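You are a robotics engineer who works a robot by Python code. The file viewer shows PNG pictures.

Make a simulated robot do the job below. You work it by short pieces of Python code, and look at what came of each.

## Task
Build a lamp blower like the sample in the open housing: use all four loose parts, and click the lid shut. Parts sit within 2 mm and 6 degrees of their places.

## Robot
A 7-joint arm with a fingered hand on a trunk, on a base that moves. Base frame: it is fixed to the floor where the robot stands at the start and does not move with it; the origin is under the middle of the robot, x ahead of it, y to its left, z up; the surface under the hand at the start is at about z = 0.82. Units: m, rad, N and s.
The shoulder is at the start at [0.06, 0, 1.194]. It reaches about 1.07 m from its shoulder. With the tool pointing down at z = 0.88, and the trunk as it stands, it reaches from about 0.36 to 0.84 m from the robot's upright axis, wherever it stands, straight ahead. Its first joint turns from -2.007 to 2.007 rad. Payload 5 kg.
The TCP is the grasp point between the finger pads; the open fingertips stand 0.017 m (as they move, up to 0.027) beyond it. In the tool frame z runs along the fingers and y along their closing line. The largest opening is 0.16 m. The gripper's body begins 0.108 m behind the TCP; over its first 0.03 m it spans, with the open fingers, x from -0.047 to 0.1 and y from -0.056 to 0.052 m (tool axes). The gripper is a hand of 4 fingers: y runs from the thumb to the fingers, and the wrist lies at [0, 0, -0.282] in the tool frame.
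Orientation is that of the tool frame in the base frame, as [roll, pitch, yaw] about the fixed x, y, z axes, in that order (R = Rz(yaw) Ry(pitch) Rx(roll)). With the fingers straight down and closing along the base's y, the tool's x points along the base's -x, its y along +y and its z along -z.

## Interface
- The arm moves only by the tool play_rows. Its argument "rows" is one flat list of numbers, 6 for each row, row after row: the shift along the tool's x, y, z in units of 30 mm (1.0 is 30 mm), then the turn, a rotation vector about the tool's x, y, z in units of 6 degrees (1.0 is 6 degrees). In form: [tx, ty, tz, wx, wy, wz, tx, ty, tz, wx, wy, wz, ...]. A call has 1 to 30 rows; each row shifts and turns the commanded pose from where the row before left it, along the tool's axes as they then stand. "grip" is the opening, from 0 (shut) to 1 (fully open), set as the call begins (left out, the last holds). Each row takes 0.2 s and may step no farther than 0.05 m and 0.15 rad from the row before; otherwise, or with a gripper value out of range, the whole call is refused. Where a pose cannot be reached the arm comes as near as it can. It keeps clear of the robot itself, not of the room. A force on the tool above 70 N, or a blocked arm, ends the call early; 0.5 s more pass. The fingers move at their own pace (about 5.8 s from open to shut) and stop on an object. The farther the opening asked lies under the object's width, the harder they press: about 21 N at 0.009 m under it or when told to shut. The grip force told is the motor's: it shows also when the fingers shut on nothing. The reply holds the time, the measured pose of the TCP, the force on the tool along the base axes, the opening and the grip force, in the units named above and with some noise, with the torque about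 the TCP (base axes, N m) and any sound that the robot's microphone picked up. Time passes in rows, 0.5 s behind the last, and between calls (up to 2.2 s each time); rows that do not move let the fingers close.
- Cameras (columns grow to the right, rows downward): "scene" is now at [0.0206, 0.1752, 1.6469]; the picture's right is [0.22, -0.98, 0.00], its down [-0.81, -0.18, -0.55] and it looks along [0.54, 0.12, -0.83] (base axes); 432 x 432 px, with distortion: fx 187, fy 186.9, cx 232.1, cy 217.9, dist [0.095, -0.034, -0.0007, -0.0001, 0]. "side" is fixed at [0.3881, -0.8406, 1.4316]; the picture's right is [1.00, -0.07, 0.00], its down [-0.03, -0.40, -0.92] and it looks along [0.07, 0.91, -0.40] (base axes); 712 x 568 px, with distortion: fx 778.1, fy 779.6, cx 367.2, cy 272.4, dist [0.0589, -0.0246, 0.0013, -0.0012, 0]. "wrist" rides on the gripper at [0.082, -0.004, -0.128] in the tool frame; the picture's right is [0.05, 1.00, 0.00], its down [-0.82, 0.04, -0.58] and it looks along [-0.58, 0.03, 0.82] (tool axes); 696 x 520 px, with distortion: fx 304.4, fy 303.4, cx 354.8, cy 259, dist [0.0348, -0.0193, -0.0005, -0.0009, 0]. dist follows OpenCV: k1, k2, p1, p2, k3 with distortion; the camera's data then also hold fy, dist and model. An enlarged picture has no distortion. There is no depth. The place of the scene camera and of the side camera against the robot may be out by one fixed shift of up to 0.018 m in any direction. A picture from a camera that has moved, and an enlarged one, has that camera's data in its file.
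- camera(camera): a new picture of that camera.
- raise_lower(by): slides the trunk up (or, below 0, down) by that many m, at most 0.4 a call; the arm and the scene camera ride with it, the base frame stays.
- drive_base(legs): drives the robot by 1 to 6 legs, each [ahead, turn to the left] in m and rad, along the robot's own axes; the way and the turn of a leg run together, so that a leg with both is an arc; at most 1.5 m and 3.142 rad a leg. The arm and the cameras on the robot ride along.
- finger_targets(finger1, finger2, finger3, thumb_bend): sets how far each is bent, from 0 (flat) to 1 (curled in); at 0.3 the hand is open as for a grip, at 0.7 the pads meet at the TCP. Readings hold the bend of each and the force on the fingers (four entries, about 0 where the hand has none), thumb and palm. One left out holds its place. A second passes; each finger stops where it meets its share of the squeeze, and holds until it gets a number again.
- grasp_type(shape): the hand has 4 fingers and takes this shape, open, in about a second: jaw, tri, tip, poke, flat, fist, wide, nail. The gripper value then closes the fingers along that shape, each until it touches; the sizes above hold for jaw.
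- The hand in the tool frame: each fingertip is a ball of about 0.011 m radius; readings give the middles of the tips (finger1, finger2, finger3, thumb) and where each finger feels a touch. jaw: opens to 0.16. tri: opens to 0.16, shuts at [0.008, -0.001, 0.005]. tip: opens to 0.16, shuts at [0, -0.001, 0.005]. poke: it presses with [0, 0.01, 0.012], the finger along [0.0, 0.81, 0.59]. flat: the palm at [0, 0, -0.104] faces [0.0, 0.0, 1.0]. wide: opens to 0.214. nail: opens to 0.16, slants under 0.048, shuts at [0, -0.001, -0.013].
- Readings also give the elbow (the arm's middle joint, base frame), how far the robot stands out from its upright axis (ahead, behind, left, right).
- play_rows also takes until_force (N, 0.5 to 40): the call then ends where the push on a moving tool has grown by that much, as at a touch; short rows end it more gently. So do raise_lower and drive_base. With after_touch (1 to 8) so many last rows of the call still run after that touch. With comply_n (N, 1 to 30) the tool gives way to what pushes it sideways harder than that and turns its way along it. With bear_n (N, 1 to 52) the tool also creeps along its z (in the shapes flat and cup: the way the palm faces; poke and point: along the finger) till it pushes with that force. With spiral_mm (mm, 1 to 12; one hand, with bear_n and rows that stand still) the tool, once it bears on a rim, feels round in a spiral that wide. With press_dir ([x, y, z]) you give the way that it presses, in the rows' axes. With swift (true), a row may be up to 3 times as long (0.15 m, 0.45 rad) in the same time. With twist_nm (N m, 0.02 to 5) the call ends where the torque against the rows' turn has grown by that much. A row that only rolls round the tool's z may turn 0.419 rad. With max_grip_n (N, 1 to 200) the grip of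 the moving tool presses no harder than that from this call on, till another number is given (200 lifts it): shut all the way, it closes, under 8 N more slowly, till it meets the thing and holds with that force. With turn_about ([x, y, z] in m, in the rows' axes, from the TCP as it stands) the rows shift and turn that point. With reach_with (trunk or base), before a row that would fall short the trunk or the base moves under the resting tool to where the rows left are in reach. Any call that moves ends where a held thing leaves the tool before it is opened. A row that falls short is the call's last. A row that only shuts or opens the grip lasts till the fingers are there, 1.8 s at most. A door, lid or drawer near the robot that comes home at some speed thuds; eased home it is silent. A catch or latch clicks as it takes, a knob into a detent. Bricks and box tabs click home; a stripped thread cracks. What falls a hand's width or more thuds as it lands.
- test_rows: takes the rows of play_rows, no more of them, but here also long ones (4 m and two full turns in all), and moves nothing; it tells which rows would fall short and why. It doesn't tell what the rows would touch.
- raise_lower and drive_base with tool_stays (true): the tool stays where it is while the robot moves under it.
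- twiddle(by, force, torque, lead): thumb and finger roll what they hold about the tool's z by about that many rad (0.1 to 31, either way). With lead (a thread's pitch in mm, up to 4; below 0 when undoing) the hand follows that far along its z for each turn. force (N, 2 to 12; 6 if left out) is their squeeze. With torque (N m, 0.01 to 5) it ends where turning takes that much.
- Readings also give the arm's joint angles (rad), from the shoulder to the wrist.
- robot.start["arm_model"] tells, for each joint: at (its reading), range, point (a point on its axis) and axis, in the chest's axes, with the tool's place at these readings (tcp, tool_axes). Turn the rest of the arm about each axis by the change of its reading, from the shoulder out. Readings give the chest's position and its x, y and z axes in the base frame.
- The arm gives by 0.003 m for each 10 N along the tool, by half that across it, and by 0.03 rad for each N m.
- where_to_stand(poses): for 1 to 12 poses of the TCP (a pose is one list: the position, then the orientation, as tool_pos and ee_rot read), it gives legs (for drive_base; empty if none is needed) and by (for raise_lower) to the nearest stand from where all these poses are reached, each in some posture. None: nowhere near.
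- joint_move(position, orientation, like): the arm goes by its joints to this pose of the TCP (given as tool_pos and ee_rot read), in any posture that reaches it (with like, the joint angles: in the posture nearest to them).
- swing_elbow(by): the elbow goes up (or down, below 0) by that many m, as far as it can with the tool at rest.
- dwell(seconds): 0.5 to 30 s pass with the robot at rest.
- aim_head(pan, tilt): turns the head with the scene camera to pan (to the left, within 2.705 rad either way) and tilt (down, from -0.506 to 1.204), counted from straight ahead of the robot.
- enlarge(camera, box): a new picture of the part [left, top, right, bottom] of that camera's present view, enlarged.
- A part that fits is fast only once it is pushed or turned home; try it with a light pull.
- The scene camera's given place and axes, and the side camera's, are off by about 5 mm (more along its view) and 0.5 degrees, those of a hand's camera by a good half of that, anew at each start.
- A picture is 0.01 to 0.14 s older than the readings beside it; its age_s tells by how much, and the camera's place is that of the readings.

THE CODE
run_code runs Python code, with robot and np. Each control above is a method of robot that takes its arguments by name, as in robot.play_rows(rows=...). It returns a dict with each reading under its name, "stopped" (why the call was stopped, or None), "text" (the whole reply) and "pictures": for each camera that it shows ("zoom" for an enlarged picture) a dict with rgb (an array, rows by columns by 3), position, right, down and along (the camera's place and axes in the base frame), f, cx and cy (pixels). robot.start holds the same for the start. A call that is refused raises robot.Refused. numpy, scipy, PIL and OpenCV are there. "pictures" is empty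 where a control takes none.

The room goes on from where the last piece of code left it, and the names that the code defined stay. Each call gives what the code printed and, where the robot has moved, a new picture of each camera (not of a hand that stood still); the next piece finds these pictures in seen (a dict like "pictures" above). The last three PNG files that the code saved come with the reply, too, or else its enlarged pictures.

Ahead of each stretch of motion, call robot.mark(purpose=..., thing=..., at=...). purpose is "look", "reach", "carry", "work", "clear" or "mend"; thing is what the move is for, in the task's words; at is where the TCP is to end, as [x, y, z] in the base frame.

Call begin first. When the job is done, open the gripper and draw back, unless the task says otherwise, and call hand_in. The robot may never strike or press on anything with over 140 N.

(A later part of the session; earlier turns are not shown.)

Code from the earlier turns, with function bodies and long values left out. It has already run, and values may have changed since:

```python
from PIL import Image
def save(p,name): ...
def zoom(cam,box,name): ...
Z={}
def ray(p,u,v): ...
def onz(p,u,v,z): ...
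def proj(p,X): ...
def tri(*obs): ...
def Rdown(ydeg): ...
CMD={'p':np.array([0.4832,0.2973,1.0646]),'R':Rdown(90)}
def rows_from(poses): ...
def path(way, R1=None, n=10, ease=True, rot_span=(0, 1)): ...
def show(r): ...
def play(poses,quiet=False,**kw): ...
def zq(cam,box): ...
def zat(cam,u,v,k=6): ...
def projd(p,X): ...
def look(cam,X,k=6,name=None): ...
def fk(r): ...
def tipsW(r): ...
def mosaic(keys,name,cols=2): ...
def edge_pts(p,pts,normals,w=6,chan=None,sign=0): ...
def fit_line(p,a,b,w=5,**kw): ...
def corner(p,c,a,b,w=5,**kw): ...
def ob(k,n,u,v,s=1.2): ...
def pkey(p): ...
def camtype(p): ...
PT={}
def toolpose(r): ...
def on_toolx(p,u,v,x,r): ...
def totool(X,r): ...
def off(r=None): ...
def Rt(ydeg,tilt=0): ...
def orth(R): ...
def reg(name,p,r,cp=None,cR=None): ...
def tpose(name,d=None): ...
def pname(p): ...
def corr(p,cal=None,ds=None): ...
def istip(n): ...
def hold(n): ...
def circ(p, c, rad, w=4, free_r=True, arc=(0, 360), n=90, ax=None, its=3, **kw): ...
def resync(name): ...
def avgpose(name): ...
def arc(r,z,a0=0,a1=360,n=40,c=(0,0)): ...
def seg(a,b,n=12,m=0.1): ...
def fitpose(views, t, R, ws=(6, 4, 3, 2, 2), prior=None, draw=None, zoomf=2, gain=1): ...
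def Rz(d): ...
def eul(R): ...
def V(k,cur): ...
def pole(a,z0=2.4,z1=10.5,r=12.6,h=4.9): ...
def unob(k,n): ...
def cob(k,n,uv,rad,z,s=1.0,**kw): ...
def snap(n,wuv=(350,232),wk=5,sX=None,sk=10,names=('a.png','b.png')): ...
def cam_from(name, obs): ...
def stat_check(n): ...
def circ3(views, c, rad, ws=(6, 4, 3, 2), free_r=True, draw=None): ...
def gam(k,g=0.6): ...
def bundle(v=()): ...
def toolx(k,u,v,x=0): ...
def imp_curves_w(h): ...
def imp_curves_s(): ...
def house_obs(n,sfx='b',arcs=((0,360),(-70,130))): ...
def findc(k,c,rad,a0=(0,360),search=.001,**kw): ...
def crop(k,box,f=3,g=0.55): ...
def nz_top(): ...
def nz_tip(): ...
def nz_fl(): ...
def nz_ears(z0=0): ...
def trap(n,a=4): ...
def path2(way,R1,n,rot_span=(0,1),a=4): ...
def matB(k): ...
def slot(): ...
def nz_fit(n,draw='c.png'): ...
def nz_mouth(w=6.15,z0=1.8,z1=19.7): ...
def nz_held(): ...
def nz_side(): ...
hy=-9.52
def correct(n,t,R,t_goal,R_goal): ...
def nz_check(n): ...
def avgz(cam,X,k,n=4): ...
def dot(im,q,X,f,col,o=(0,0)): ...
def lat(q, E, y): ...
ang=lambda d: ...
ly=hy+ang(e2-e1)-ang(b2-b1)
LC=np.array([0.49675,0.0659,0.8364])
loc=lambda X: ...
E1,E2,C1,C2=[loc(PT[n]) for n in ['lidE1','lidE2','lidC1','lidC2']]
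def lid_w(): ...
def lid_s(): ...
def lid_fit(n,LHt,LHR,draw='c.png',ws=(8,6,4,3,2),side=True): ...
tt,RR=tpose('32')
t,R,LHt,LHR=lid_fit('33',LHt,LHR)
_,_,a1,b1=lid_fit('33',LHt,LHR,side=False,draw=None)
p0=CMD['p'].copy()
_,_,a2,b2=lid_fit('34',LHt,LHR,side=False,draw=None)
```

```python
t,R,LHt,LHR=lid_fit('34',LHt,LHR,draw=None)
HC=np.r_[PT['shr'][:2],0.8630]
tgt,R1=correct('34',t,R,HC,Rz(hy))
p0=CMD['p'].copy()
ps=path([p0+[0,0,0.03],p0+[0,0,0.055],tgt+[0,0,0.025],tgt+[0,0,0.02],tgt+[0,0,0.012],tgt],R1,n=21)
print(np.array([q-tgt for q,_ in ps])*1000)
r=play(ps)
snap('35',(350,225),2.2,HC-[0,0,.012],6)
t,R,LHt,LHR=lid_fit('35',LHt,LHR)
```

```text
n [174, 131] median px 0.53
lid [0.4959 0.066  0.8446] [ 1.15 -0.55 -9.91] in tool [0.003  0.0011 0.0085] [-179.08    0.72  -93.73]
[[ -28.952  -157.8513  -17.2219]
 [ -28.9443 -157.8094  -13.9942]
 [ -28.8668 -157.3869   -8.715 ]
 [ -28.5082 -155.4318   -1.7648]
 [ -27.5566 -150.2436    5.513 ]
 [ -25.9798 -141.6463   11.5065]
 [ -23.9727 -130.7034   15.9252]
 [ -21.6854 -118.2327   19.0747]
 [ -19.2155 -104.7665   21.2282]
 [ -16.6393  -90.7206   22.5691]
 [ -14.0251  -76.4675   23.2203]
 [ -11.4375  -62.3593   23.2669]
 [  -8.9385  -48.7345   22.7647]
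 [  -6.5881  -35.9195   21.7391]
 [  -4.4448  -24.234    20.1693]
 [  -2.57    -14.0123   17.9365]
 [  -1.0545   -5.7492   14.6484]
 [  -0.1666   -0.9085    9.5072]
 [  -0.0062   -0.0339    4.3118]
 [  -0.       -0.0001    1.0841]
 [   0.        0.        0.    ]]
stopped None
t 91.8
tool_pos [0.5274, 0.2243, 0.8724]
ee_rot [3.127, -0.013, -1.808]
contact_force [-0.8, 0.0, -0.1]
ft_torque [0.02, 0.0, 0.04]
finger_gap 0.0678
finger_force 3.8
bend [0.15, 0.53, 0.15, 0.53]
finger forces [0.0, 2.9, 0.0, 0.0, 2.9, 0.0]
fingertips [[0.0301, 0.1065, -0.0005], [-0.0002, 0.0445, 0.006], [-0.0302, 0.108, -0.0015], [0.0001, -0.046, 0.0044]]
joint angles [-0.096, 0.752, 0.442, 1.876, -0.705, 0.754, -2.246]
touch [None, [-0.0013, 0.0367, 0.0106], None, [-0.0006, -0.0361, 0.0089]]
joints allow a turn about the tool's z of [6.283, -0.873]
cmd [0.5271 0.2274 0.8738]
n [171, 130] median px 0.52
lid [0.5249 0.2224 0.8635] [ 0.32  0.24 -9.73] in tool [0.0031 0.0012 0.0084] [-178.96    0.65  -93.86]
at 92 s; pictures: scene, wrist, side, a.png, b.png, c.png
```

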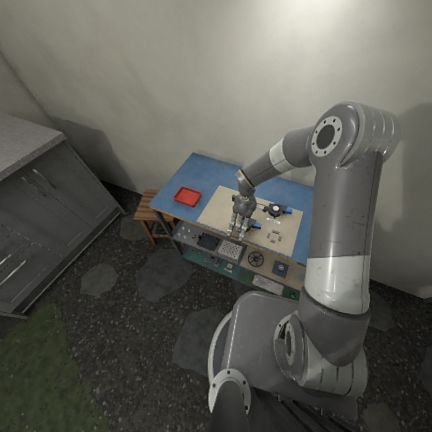

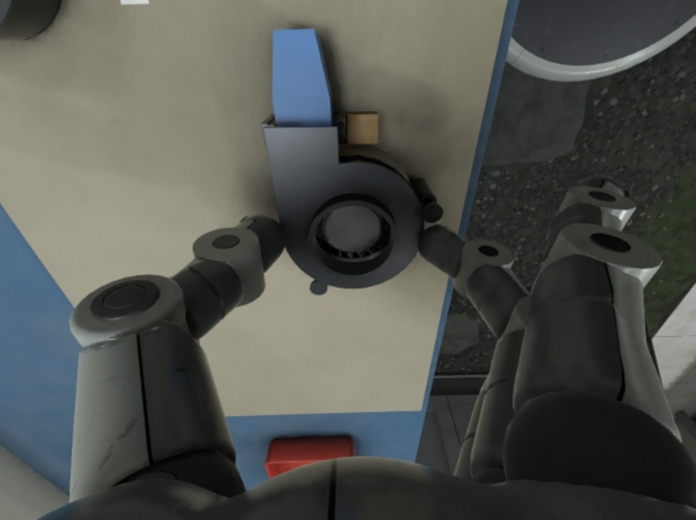

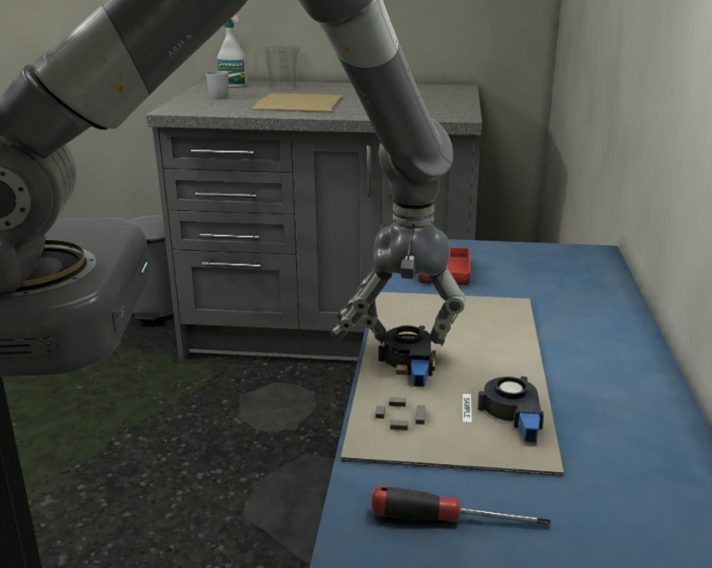

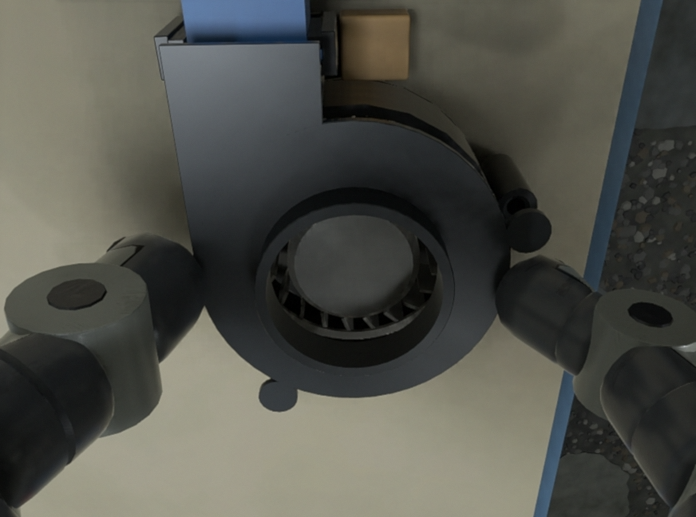

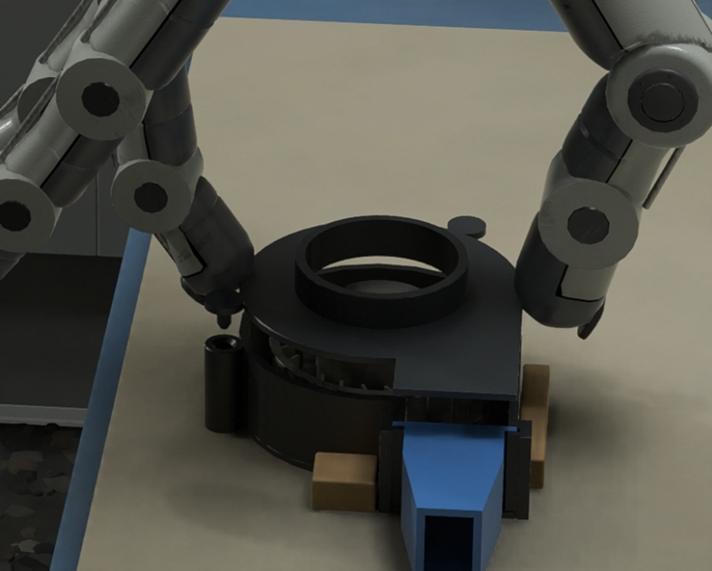

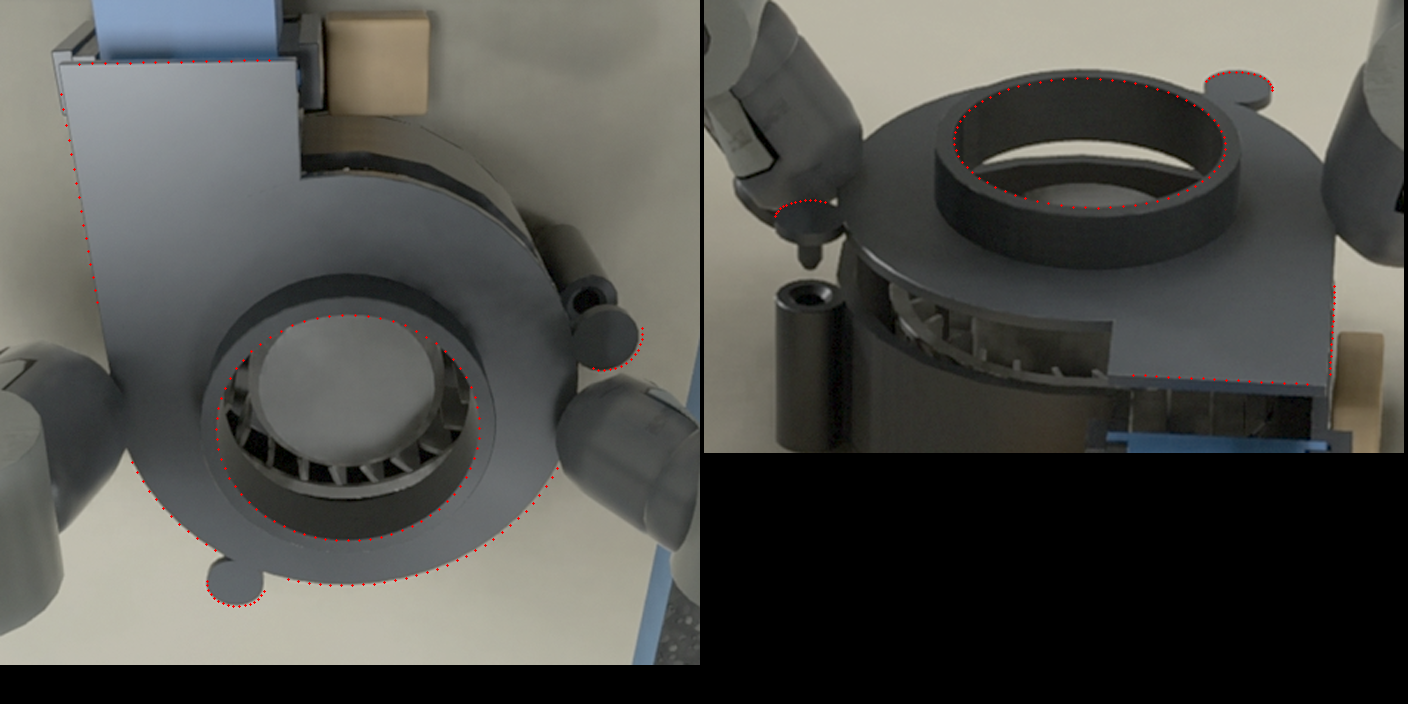

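```python
Z['w35_hub']=look('wrist',PT['hub']);Z['w35_b1']=look('wrist',PT['boss1c']);Z['w35_matB']=look('wrist',PT['matB'])
cam_from('35',[('w35_hub','hub',*findc('w35_hub',PT['hub'],.0145,(-20,180),sign=-1),1),('w35_b1','boss1c',*findc(gam('w35_b1'),PT['boss1c'],.00512,(170,340)),2),('w35_matB','matB',*matB('w35_matB'),2)])
t,R,LHt,LHR=lid_fit('35',LHt,LHR,ws=(6,4,3,2))
for E,b in [(E1,'boss1c'),(E2,'boss2c')]: print(b,(t+R@E/1000-PT[b])*1000)
print((t-PT['shr'])*1000)
Z['s35b']=look('side',PT['boss1c']+[0,0,.004],16)
q=corr(Z['s35b']);im=crop('s35b',(0,0,712,571),1,0.5);dot(im,q,PT['boss1c']+arc(5.12,0)[0],1,(255,0,0))
q=corr(Z['w35_b1']);im2=crop('w35_b1',(0,0,696,517),1,0.5);dot(im2,q,PT['boss1c']+arc(5.12,0,n=20)[0],1,(255,0,0))
Image.fromarray(np.hstack([im[:517],im2])).save('a.png')
```

```text
w35_hub [0.526  0.2231 0.8573] 0.083 [331.6049 279.2562]
_w35_b1 [0.4838 0.219  0.8501] 0.072 [339.0581 277.3559]
[348.8989 263.7408] [348.1483 260.2318]
pose 35 [0.526  0.2261 0.8714] [ 179.16   -0.72 -103.65] [ 2.3 -0.5 -3.1  0.5 -1.5  1.4 -1.9  1.7 -1.   0.9 -0.2 -1.2]
n [170, 130] median px 0.56
lid [0.5243 0.2232 0.863 ] [ 0.18  0.45 -9.66] in tool [0.0031 0.0009 0.0085] [-179.16    0.43  -93.99]
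boss1c [-0.5086 -0.298  13.2724]
boss2c [-0.169  -0.332  12.9623]
[-0.437  -0.4812 15.9515]
at 92 s; pictures: c.png, a.png
```

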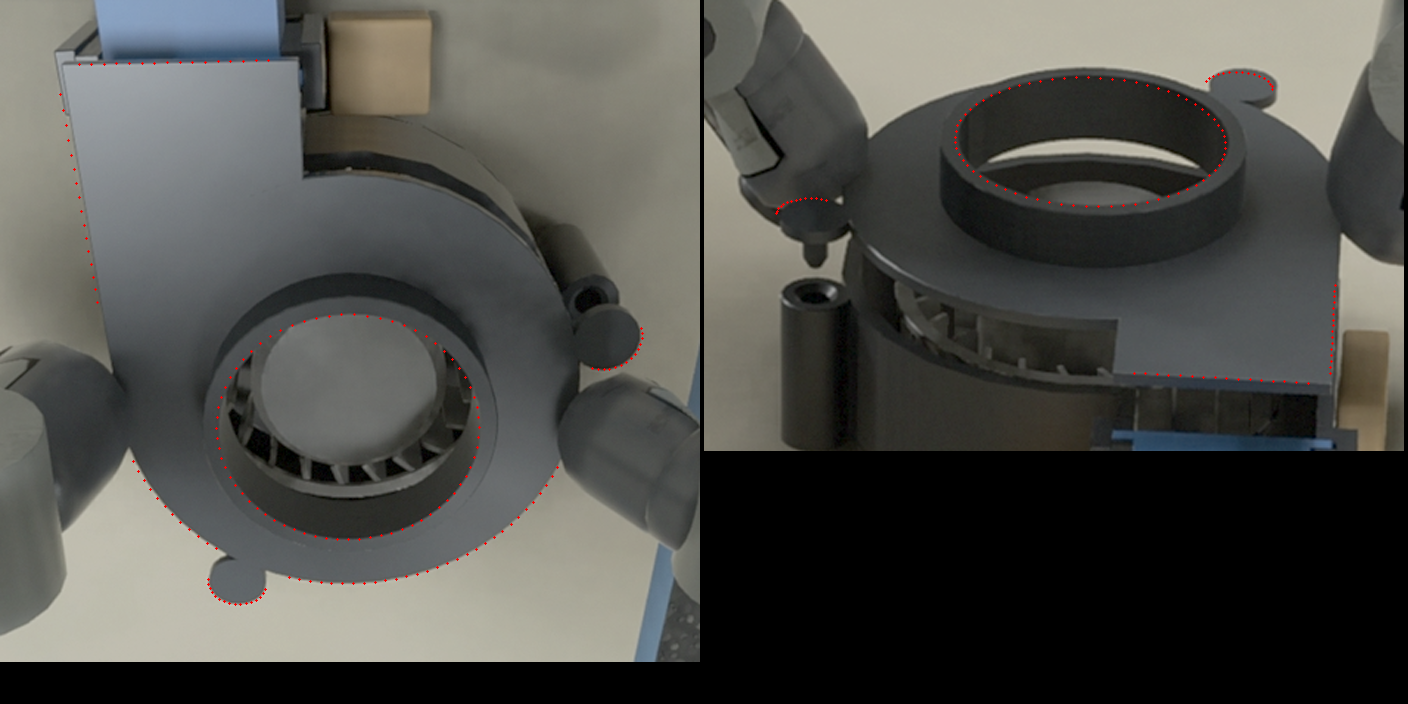

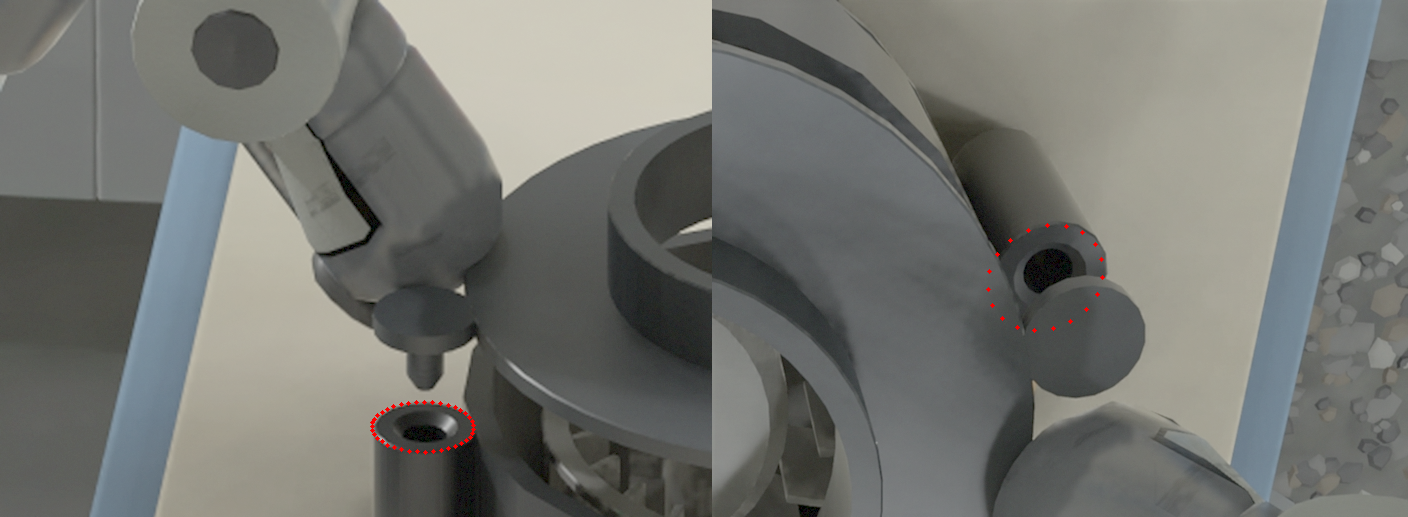

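```python
p0=CMD['p']+[0.0001,0.0003,0]
r=play([(p0-[0,0,z/1000],CMD['R']) for z in (1,2.5,4,5.3,6.5,7.6,8.6,9.5,10.2)],until_force=3)
snap('36',(350,225),2.2,HC-[0,0,.012],6)
t,R,LHt,LHR=lid_fit('36',LHt,LHR)
```

```text
stopped None
t 93.9
tool_pos [0.5258, 0.2262, 0.862]
ee_rot [3.127, -0.015, -1.808]
contact_force [-1.0, -0.3, 1.4]
ft_torque [-0.05, 0.01, 0.02]
finger_gap 0.0678
finger_force 4.3
bend [0.15, 0.53, 0.15, 0.53]
finger forces [0.0, 3.8, 0.0, 0.0, 3.3, 0.1]
fingertips [[0.0301, 0.1065, -0.0005], [-0.0002, 0.0445, 0.006], [-0.0302, 0.108, -0.0015], [0.0001, -0.046, 0.0044]]
joint angles [-0.105, 0.773, 0.433, 1.873, -0.712, 0.735, -2.231]
touch [None, [-0.001, 0.037, 0.0095], None, [0.0007, -0.036, 0.0081]]
joints allow a turn about the tool's z of [6.283, -0.873]
cmd [0.5272 0.2277 0.8636]
n [173, 129] median px 0.5
lid [0.5247 0.2231 0.8536] [-0.24  0.27 -9.6 ] in tool [0.0031 0.0011 0.008 ] [-179.45    0.66  -93.99]
at 94 s; pictures: scene, wrist, side, a.png, b.png, c.png
```

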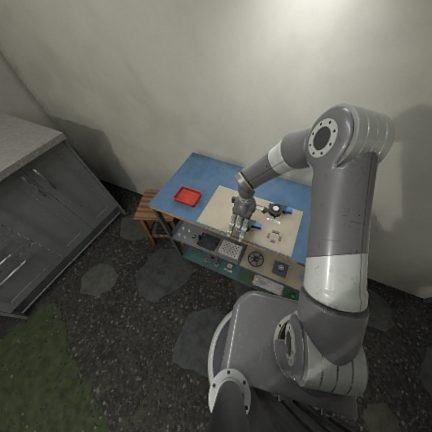

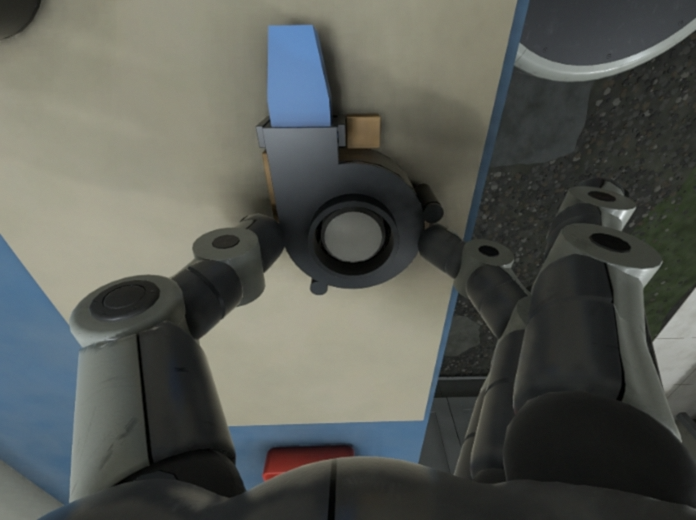

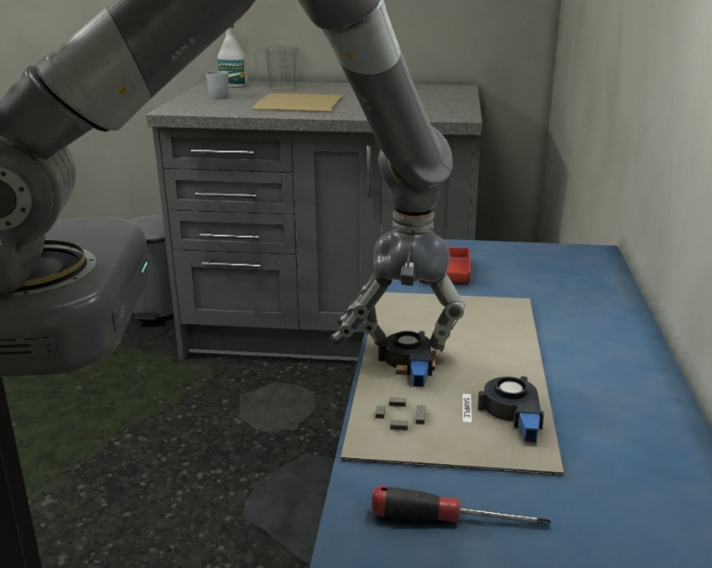

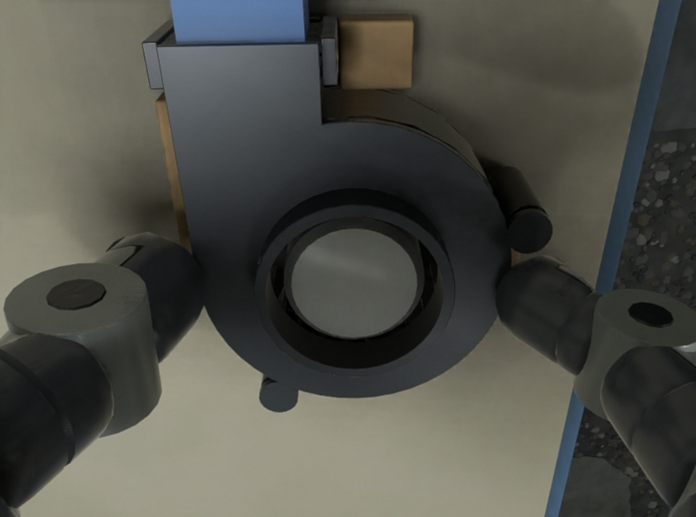

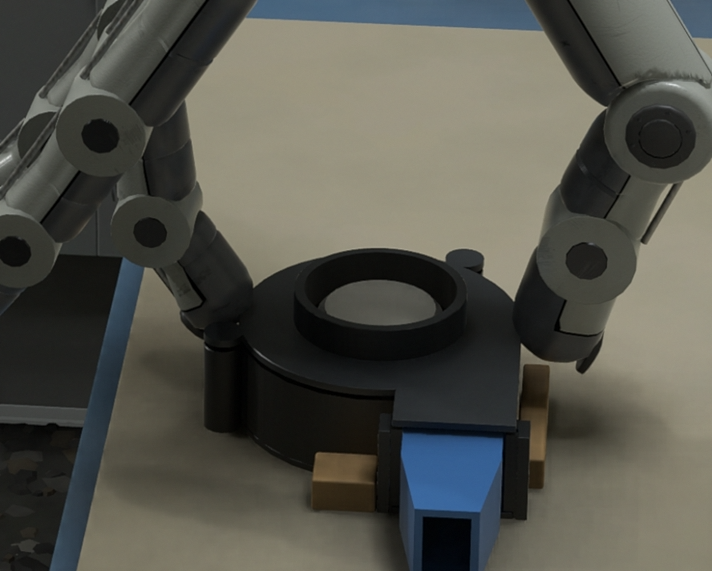

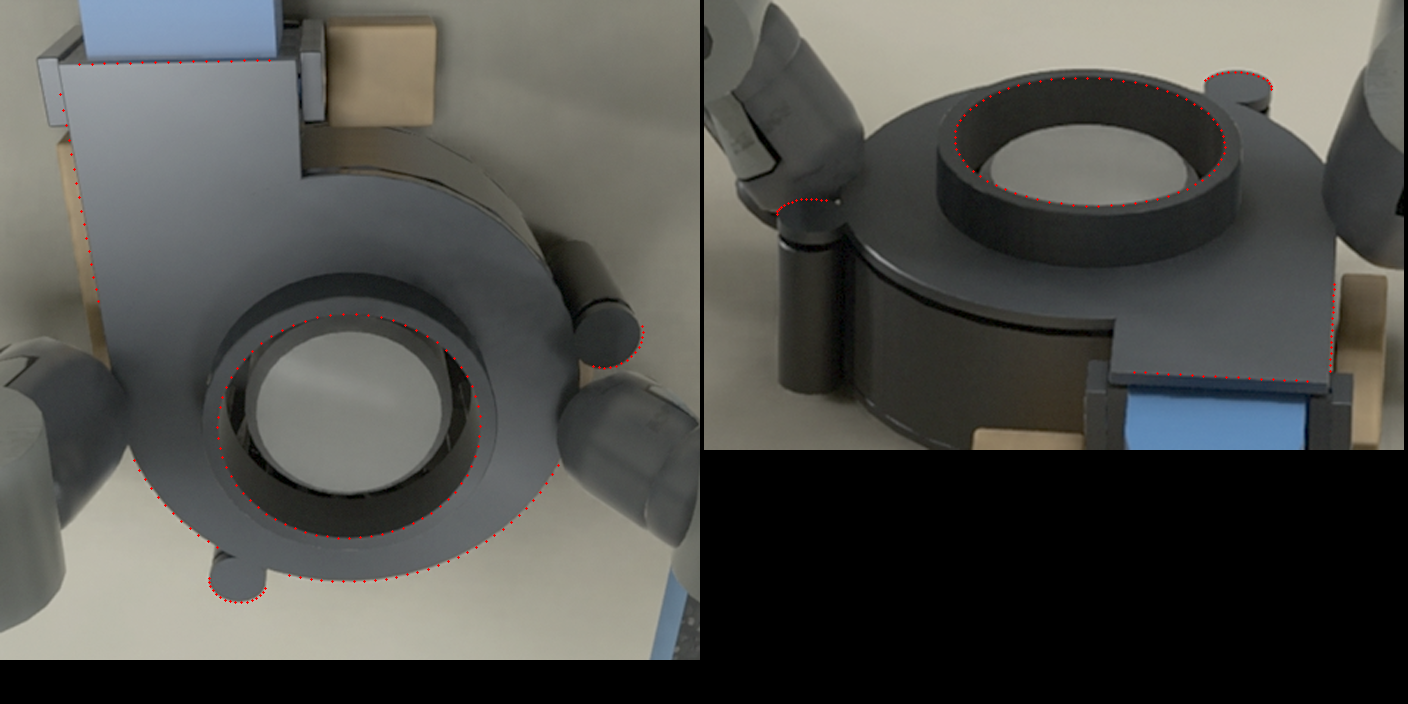

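```python
tt,RR=tpose('36')
R1=Rt(166.3,0)
p0=CMD['p'].copy(); o=p0-tt
c=np.r_[PT['shr'][:2],0]+[o[0],o[1],o[2]]
robot.mark(purpose='reach',thing='lid',at=[0.5247,0.2237,0.872])
ps=hold(2)+path([p0+[0,0,0.008],c+[0,0,0.8765]],R1,n=4)
r=play(ps,grip=0.49,quiet=True);print(r['stopped'],r['finger_gap'])
ps=[(c+[0,0,z],R1) for z in (0.8765,0.8763,0.876,0.8755,0.875,0.874,0.873)]
r=play(ps,grip=0.285)
snap('37',(350,225),2.2,HC-[0,0,.005],6)
```

```text
None 0.0777
stopped None
t 98.7
tool_pos [0.5249, 0.2244, 0.8723]
ee_rot [3.141, 0.003, -1.808]
contact_force [0.4, 0.8, 0.6]
ft_torque [-0.03, 0.02, 0.02]
finger_gap 0.0464
finger_force 0.0
bend [0.08, 0.58, 0.01, 0.58]
finger forces [0.0, 0.1, 0.1, 0.1, 0.0, 0.0]
fingertips [[0.03, 0.1162, -0.0075], [0.0003, 0.0327, 0.0072], [-0.0302, 0.1248, -0.0151], [0.0005, -0.036, 0.0031]]
joint angles [-0.087, 0.737, 0.443, 1.904, -0.705, 0.716, -2.225]
joints allow a turn about the tool's z of [6.283, -1.047]
cmd [0.5253 0.2254 0.875 ]
at 99 s; pictures: scene, wrist, side, a.png, b.png
```

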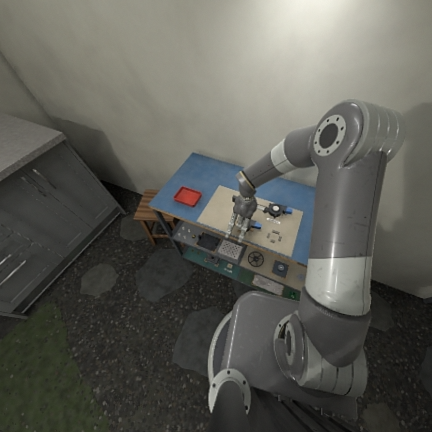

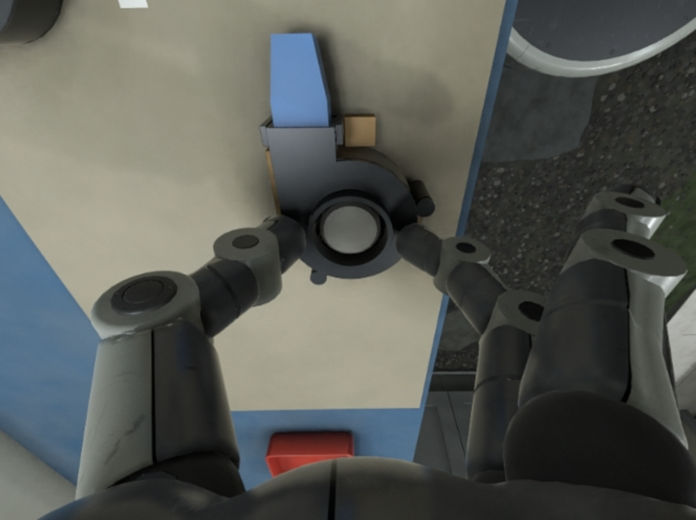

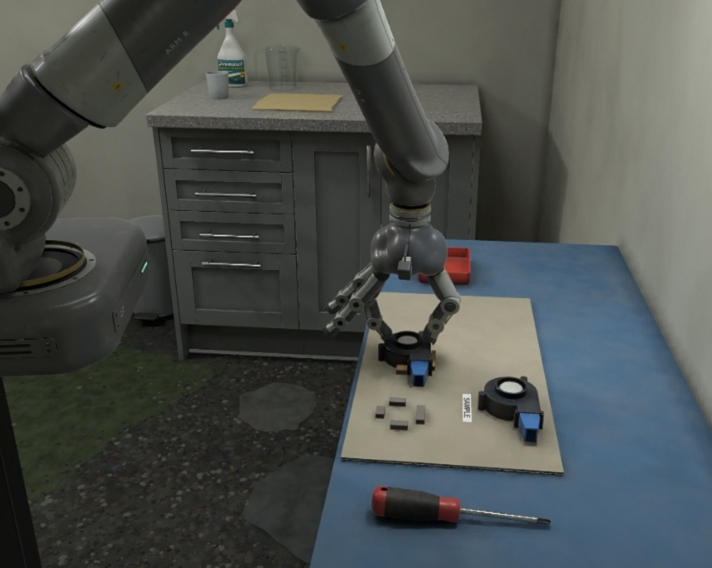

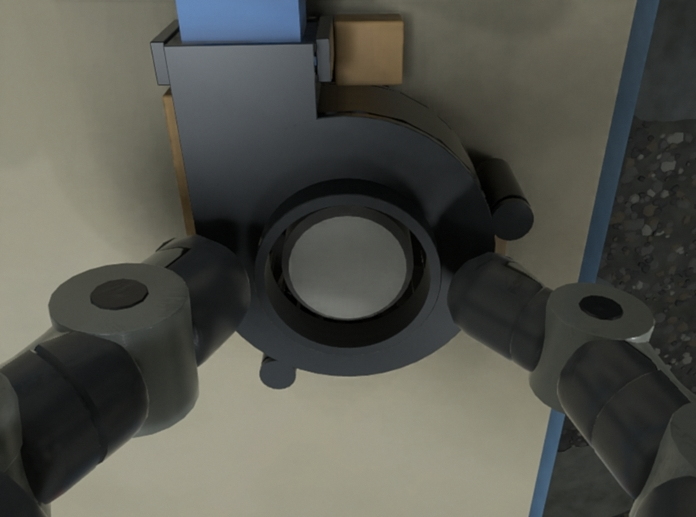

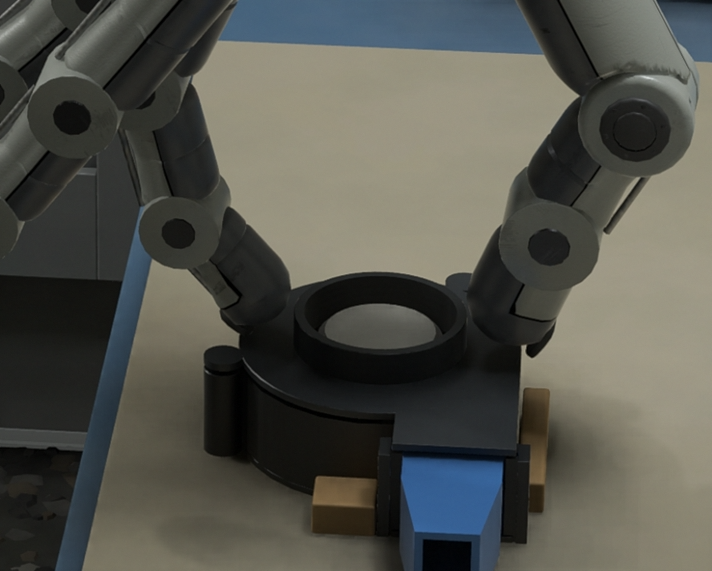

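```python
robot.mark(purpose='work',thing='lid',at=[0.5247,0.2237,0.867])
p0=CMD['p'].copy()
r=play([(p0-[0,0,0.0008*i],CMD['R']) for i in range(1,21)],grip=0.255,max_grip_n=6,until_force=24)
print(r['text'])
snap('38',(350,225),2.2,HC-[0,0,.005],6)
tt,RR=tpose('38')
t,R,_,_=lid_fit('38',RR.T@(np.r_[PT['shr'][:2],.8528]-tt),RR.T@Rz(hy))
```

```text
!! commanded pose to be set anew
stopped stopped in row 18: the force on the tool changed by as much as was asked; the commanded pose now lies on the row's line, as far along as the tool got
t 103.1
tool_pos [0.5243, 0.2235, 0.871]
ee_rot [3.141, 0.001, -1.808]
contact_force [-1.5, -1.4, 4.2]
ft_torque [0.0, 0.01, 0.0]
finger_gap 0.0394
finger_force 4.2
bend [0.09, 0.61, 0.08, 0.6]
finger forces [0.0, 4.6, 0.0, 0.0, 3.0, 0.0]
fingertips [[0.03, 0.1162, -0.0075], [0.0002, 0.0299, 0.0064], [-0.0297, 0.1163, -0.0073], [0.0001, -0.0317, 0.0039]]
joint angles [-0.089, 0.744, 0.442, 1.902, -0.709, 0.712, -2.222]
touch [None, [-0.0008, 0.0217, 0.01], None, [0.0013, -0.0227, 0.0096]]
joints allow a turn about the tool's z of [6.283, -1.047]
heard snap
stopped in row 18 the force on the tool changed by as much as was asked; the commanded pose now lies on the row's line, as far along as the tool got
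cmd [0.5253 0.2254 0.875 ]
t: 103.1
tool_pos: [0.5243, 0.2235, 0.871]
ee_rot: [3.141, 0.001, -1.808]
contact_force: [-1.5, -1.4, 4.2]
ft_torque: [0.0, 0.01, 0.0]
finger_gap: 0.0394
finger_force: 4.2
shape: tip
bend: [0.09, 0.61, 0.08, 0.6]
finger forces: [0.0, 4.6, 0.0, 0.0, 3.0, 0.0]
fingertips: [[0.03, 0.1162, -0.0075], [0.0002, 0.0299, 0.0064], [-0.0297, 0.1163, -0.0073], [0.0001, -0.0317, 0.0039]]
touch: [-, [-0.0008, 0.0217, 0.01], -, [0.0013, -0.0227, 0.0096]]
joint angles: [-0.089, 0.744, 0.442, 1.902, -0.709, 0.712, -2.222]
elbow: [0.348, 0.0466, 1.4544]
joints allow a turn about the tool's z of: [6.283, -1.047]
trunk travel left (down, up): [-0.803, 0.187]
robot x, y, heading: [0.0041, -0.0032, -0.003]
stands out: [0.61, 0.302, 0.345, 0.345]
chest position: [-0.0009, -0.0001, 1.1933]
chest axes: [[1.0, 0.0001, 0.0001], [-0.0001, 1.0, -0.0001], [-0.0001, 0.0001, 1.0]]
head pan, tilt: [0.223, 0.984]
heard: snap
stopped in row 18: the force on the tool changed by as much as was asked; the commanded pose now lies on the row's line, as far along as the tool got
n [161, 122] median px 0.26
lid [0.5252 0.2226 0.8527] [-0.02  0.16 -9.61] in tool [ 0.0005 -0.0003  0.0184] [179.91  -0.09 -94.03]
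at 103 s; pictures: scene, wrist, side, a.png, b.png, c.png
```

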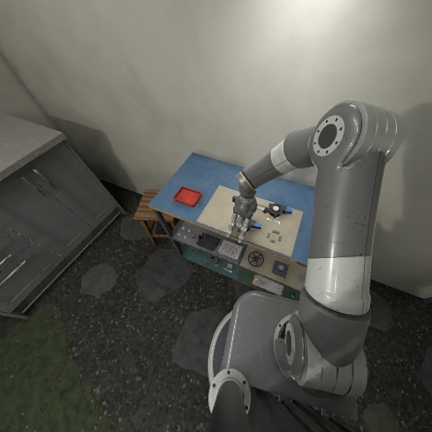

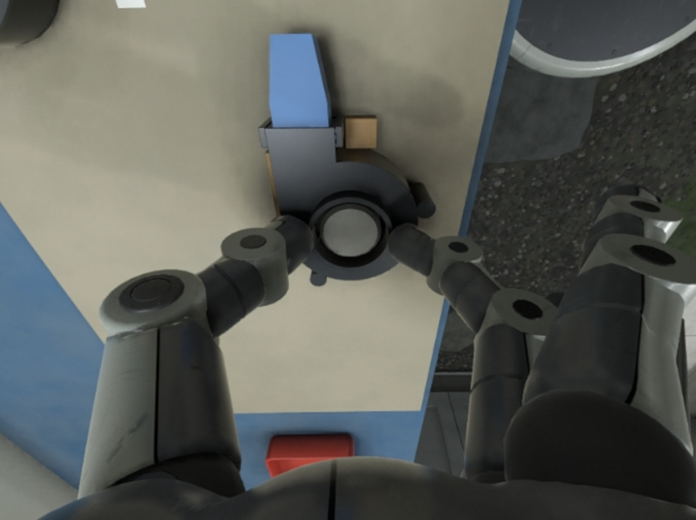

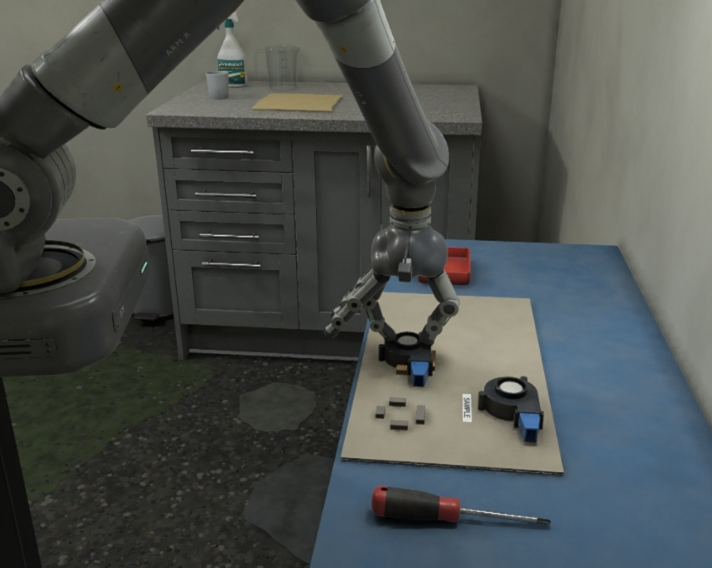

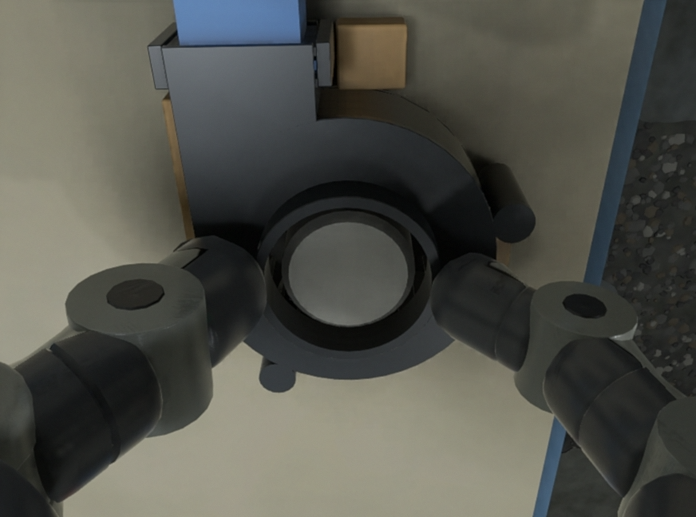

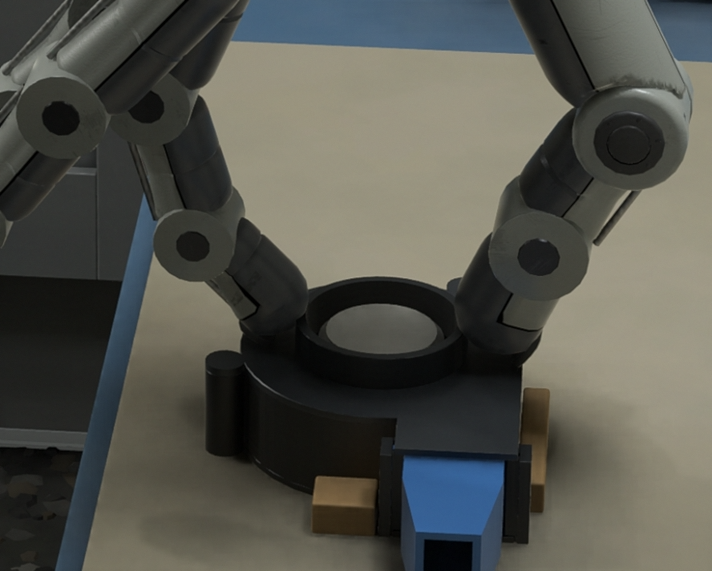

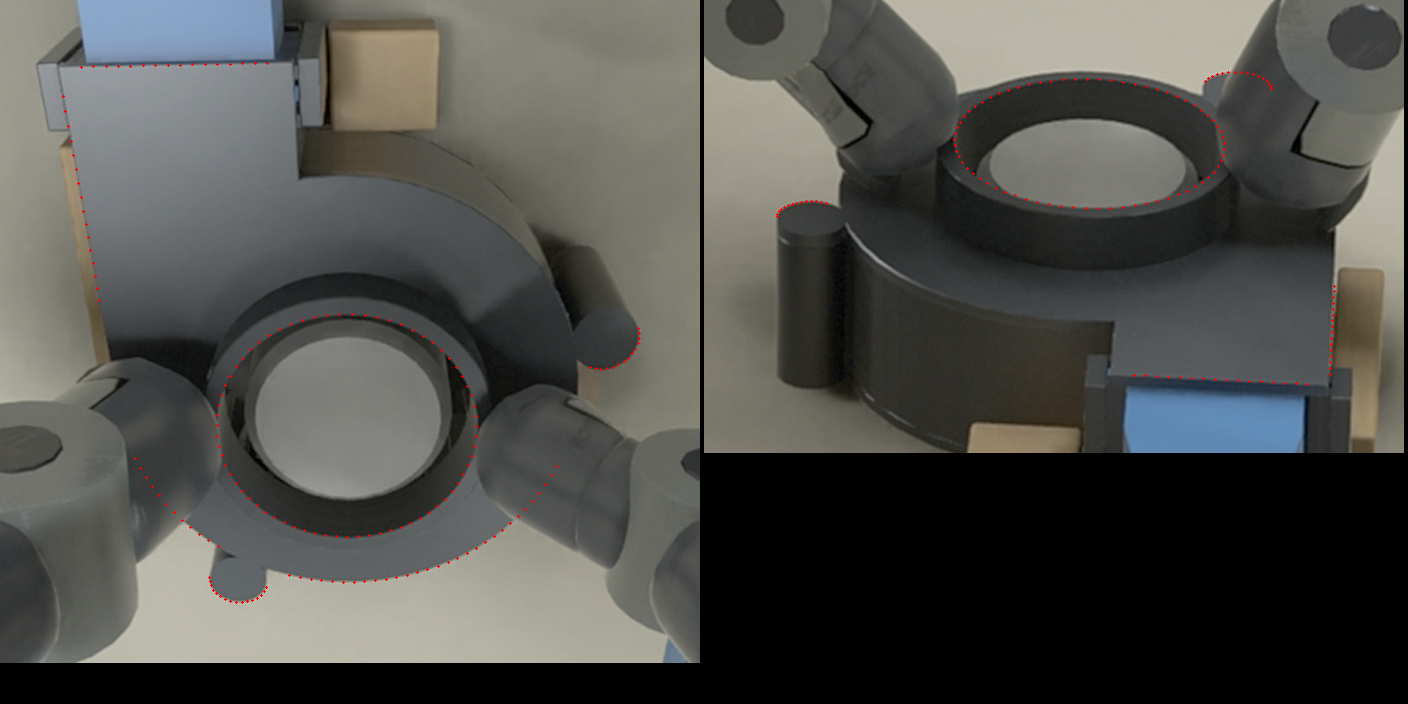

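```python
CMD['p']=p0-[0,0,0.002]
p0=CMD['p'].copy()
robot.mark(purpose='clear',thing='lid',at=[0.525,0.224,0.92])
r=play(hold(1)+path([p0+[0,0,0.05]],n=7),grip=0.5)
snap('39',(350,185),2.4,HC-[0,0.012,.015],6.5)
Z['w39_hub']=look('wrist',PT['hub']);Z['w39_matB']=look('wrist',PT['matB'])
tt,RR=tpose('39')
t,R,_,_=lid_fit('39',RR.T@(np.r_[.5251,.2230,.8524]-tt),RR.T@Rz(hy),draw=None)
Z['f1']=look('side',PT['boss2c'],20);Z['f2']=look('side',PT['boss1c'],20)
SC=np.array([0.6533,0.0784,0.8501])
Z['f3']=look('side',SC+Rz(-10)@E2/1000,18);Z['f4']=look('side',SC+Rz(-10)@E1/1000,18)
mosaic([gam('f2'),gam('f1'),gam('f4'),gam('f3')],'c.png')
```

```text
stopped None
t 107.0
tool_pos [0.525, 0.2247, 0.9193]
ee_rot [3.141, 0.003, -1.808]
contact_force [0.3, 0.2, -0.4]
ft_torque [-0.01, -0.02, -0.01]
finger_gap 0.0791
finger_force 0.0
bend [0.03, 0.5, 0.01, 0.5]
finger forces [0.0, 0.0, 0.0, 0.0, 0.0, 0.0]
fingertips [[0.0298, 0.1218, -0.0132], [0.0003, 0.0499, 0.0057], [-0.0305, 0.1248, -0.0154], [-0.0003, -0.0526, 0.0033]]
joint angles [-0.045, 0.654, 0.497, 1.909, -0.677, 0.808, -2.293]
joints allow a turn about the tool's z of [6.283, -0.873]
cmd [0.5253 0.2254 0.923 ]
n [174, 132] median px 0.46
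lid [0.5259 0.2245 0.8517] [ 0.18  0.02 -9.84] in tool [ 0.0007 -0.0005  0.0671] [-179.97    0.02  -93.77]
at 107 s; pictures: scene, wrist, side, a.png, b.png, c.png
```

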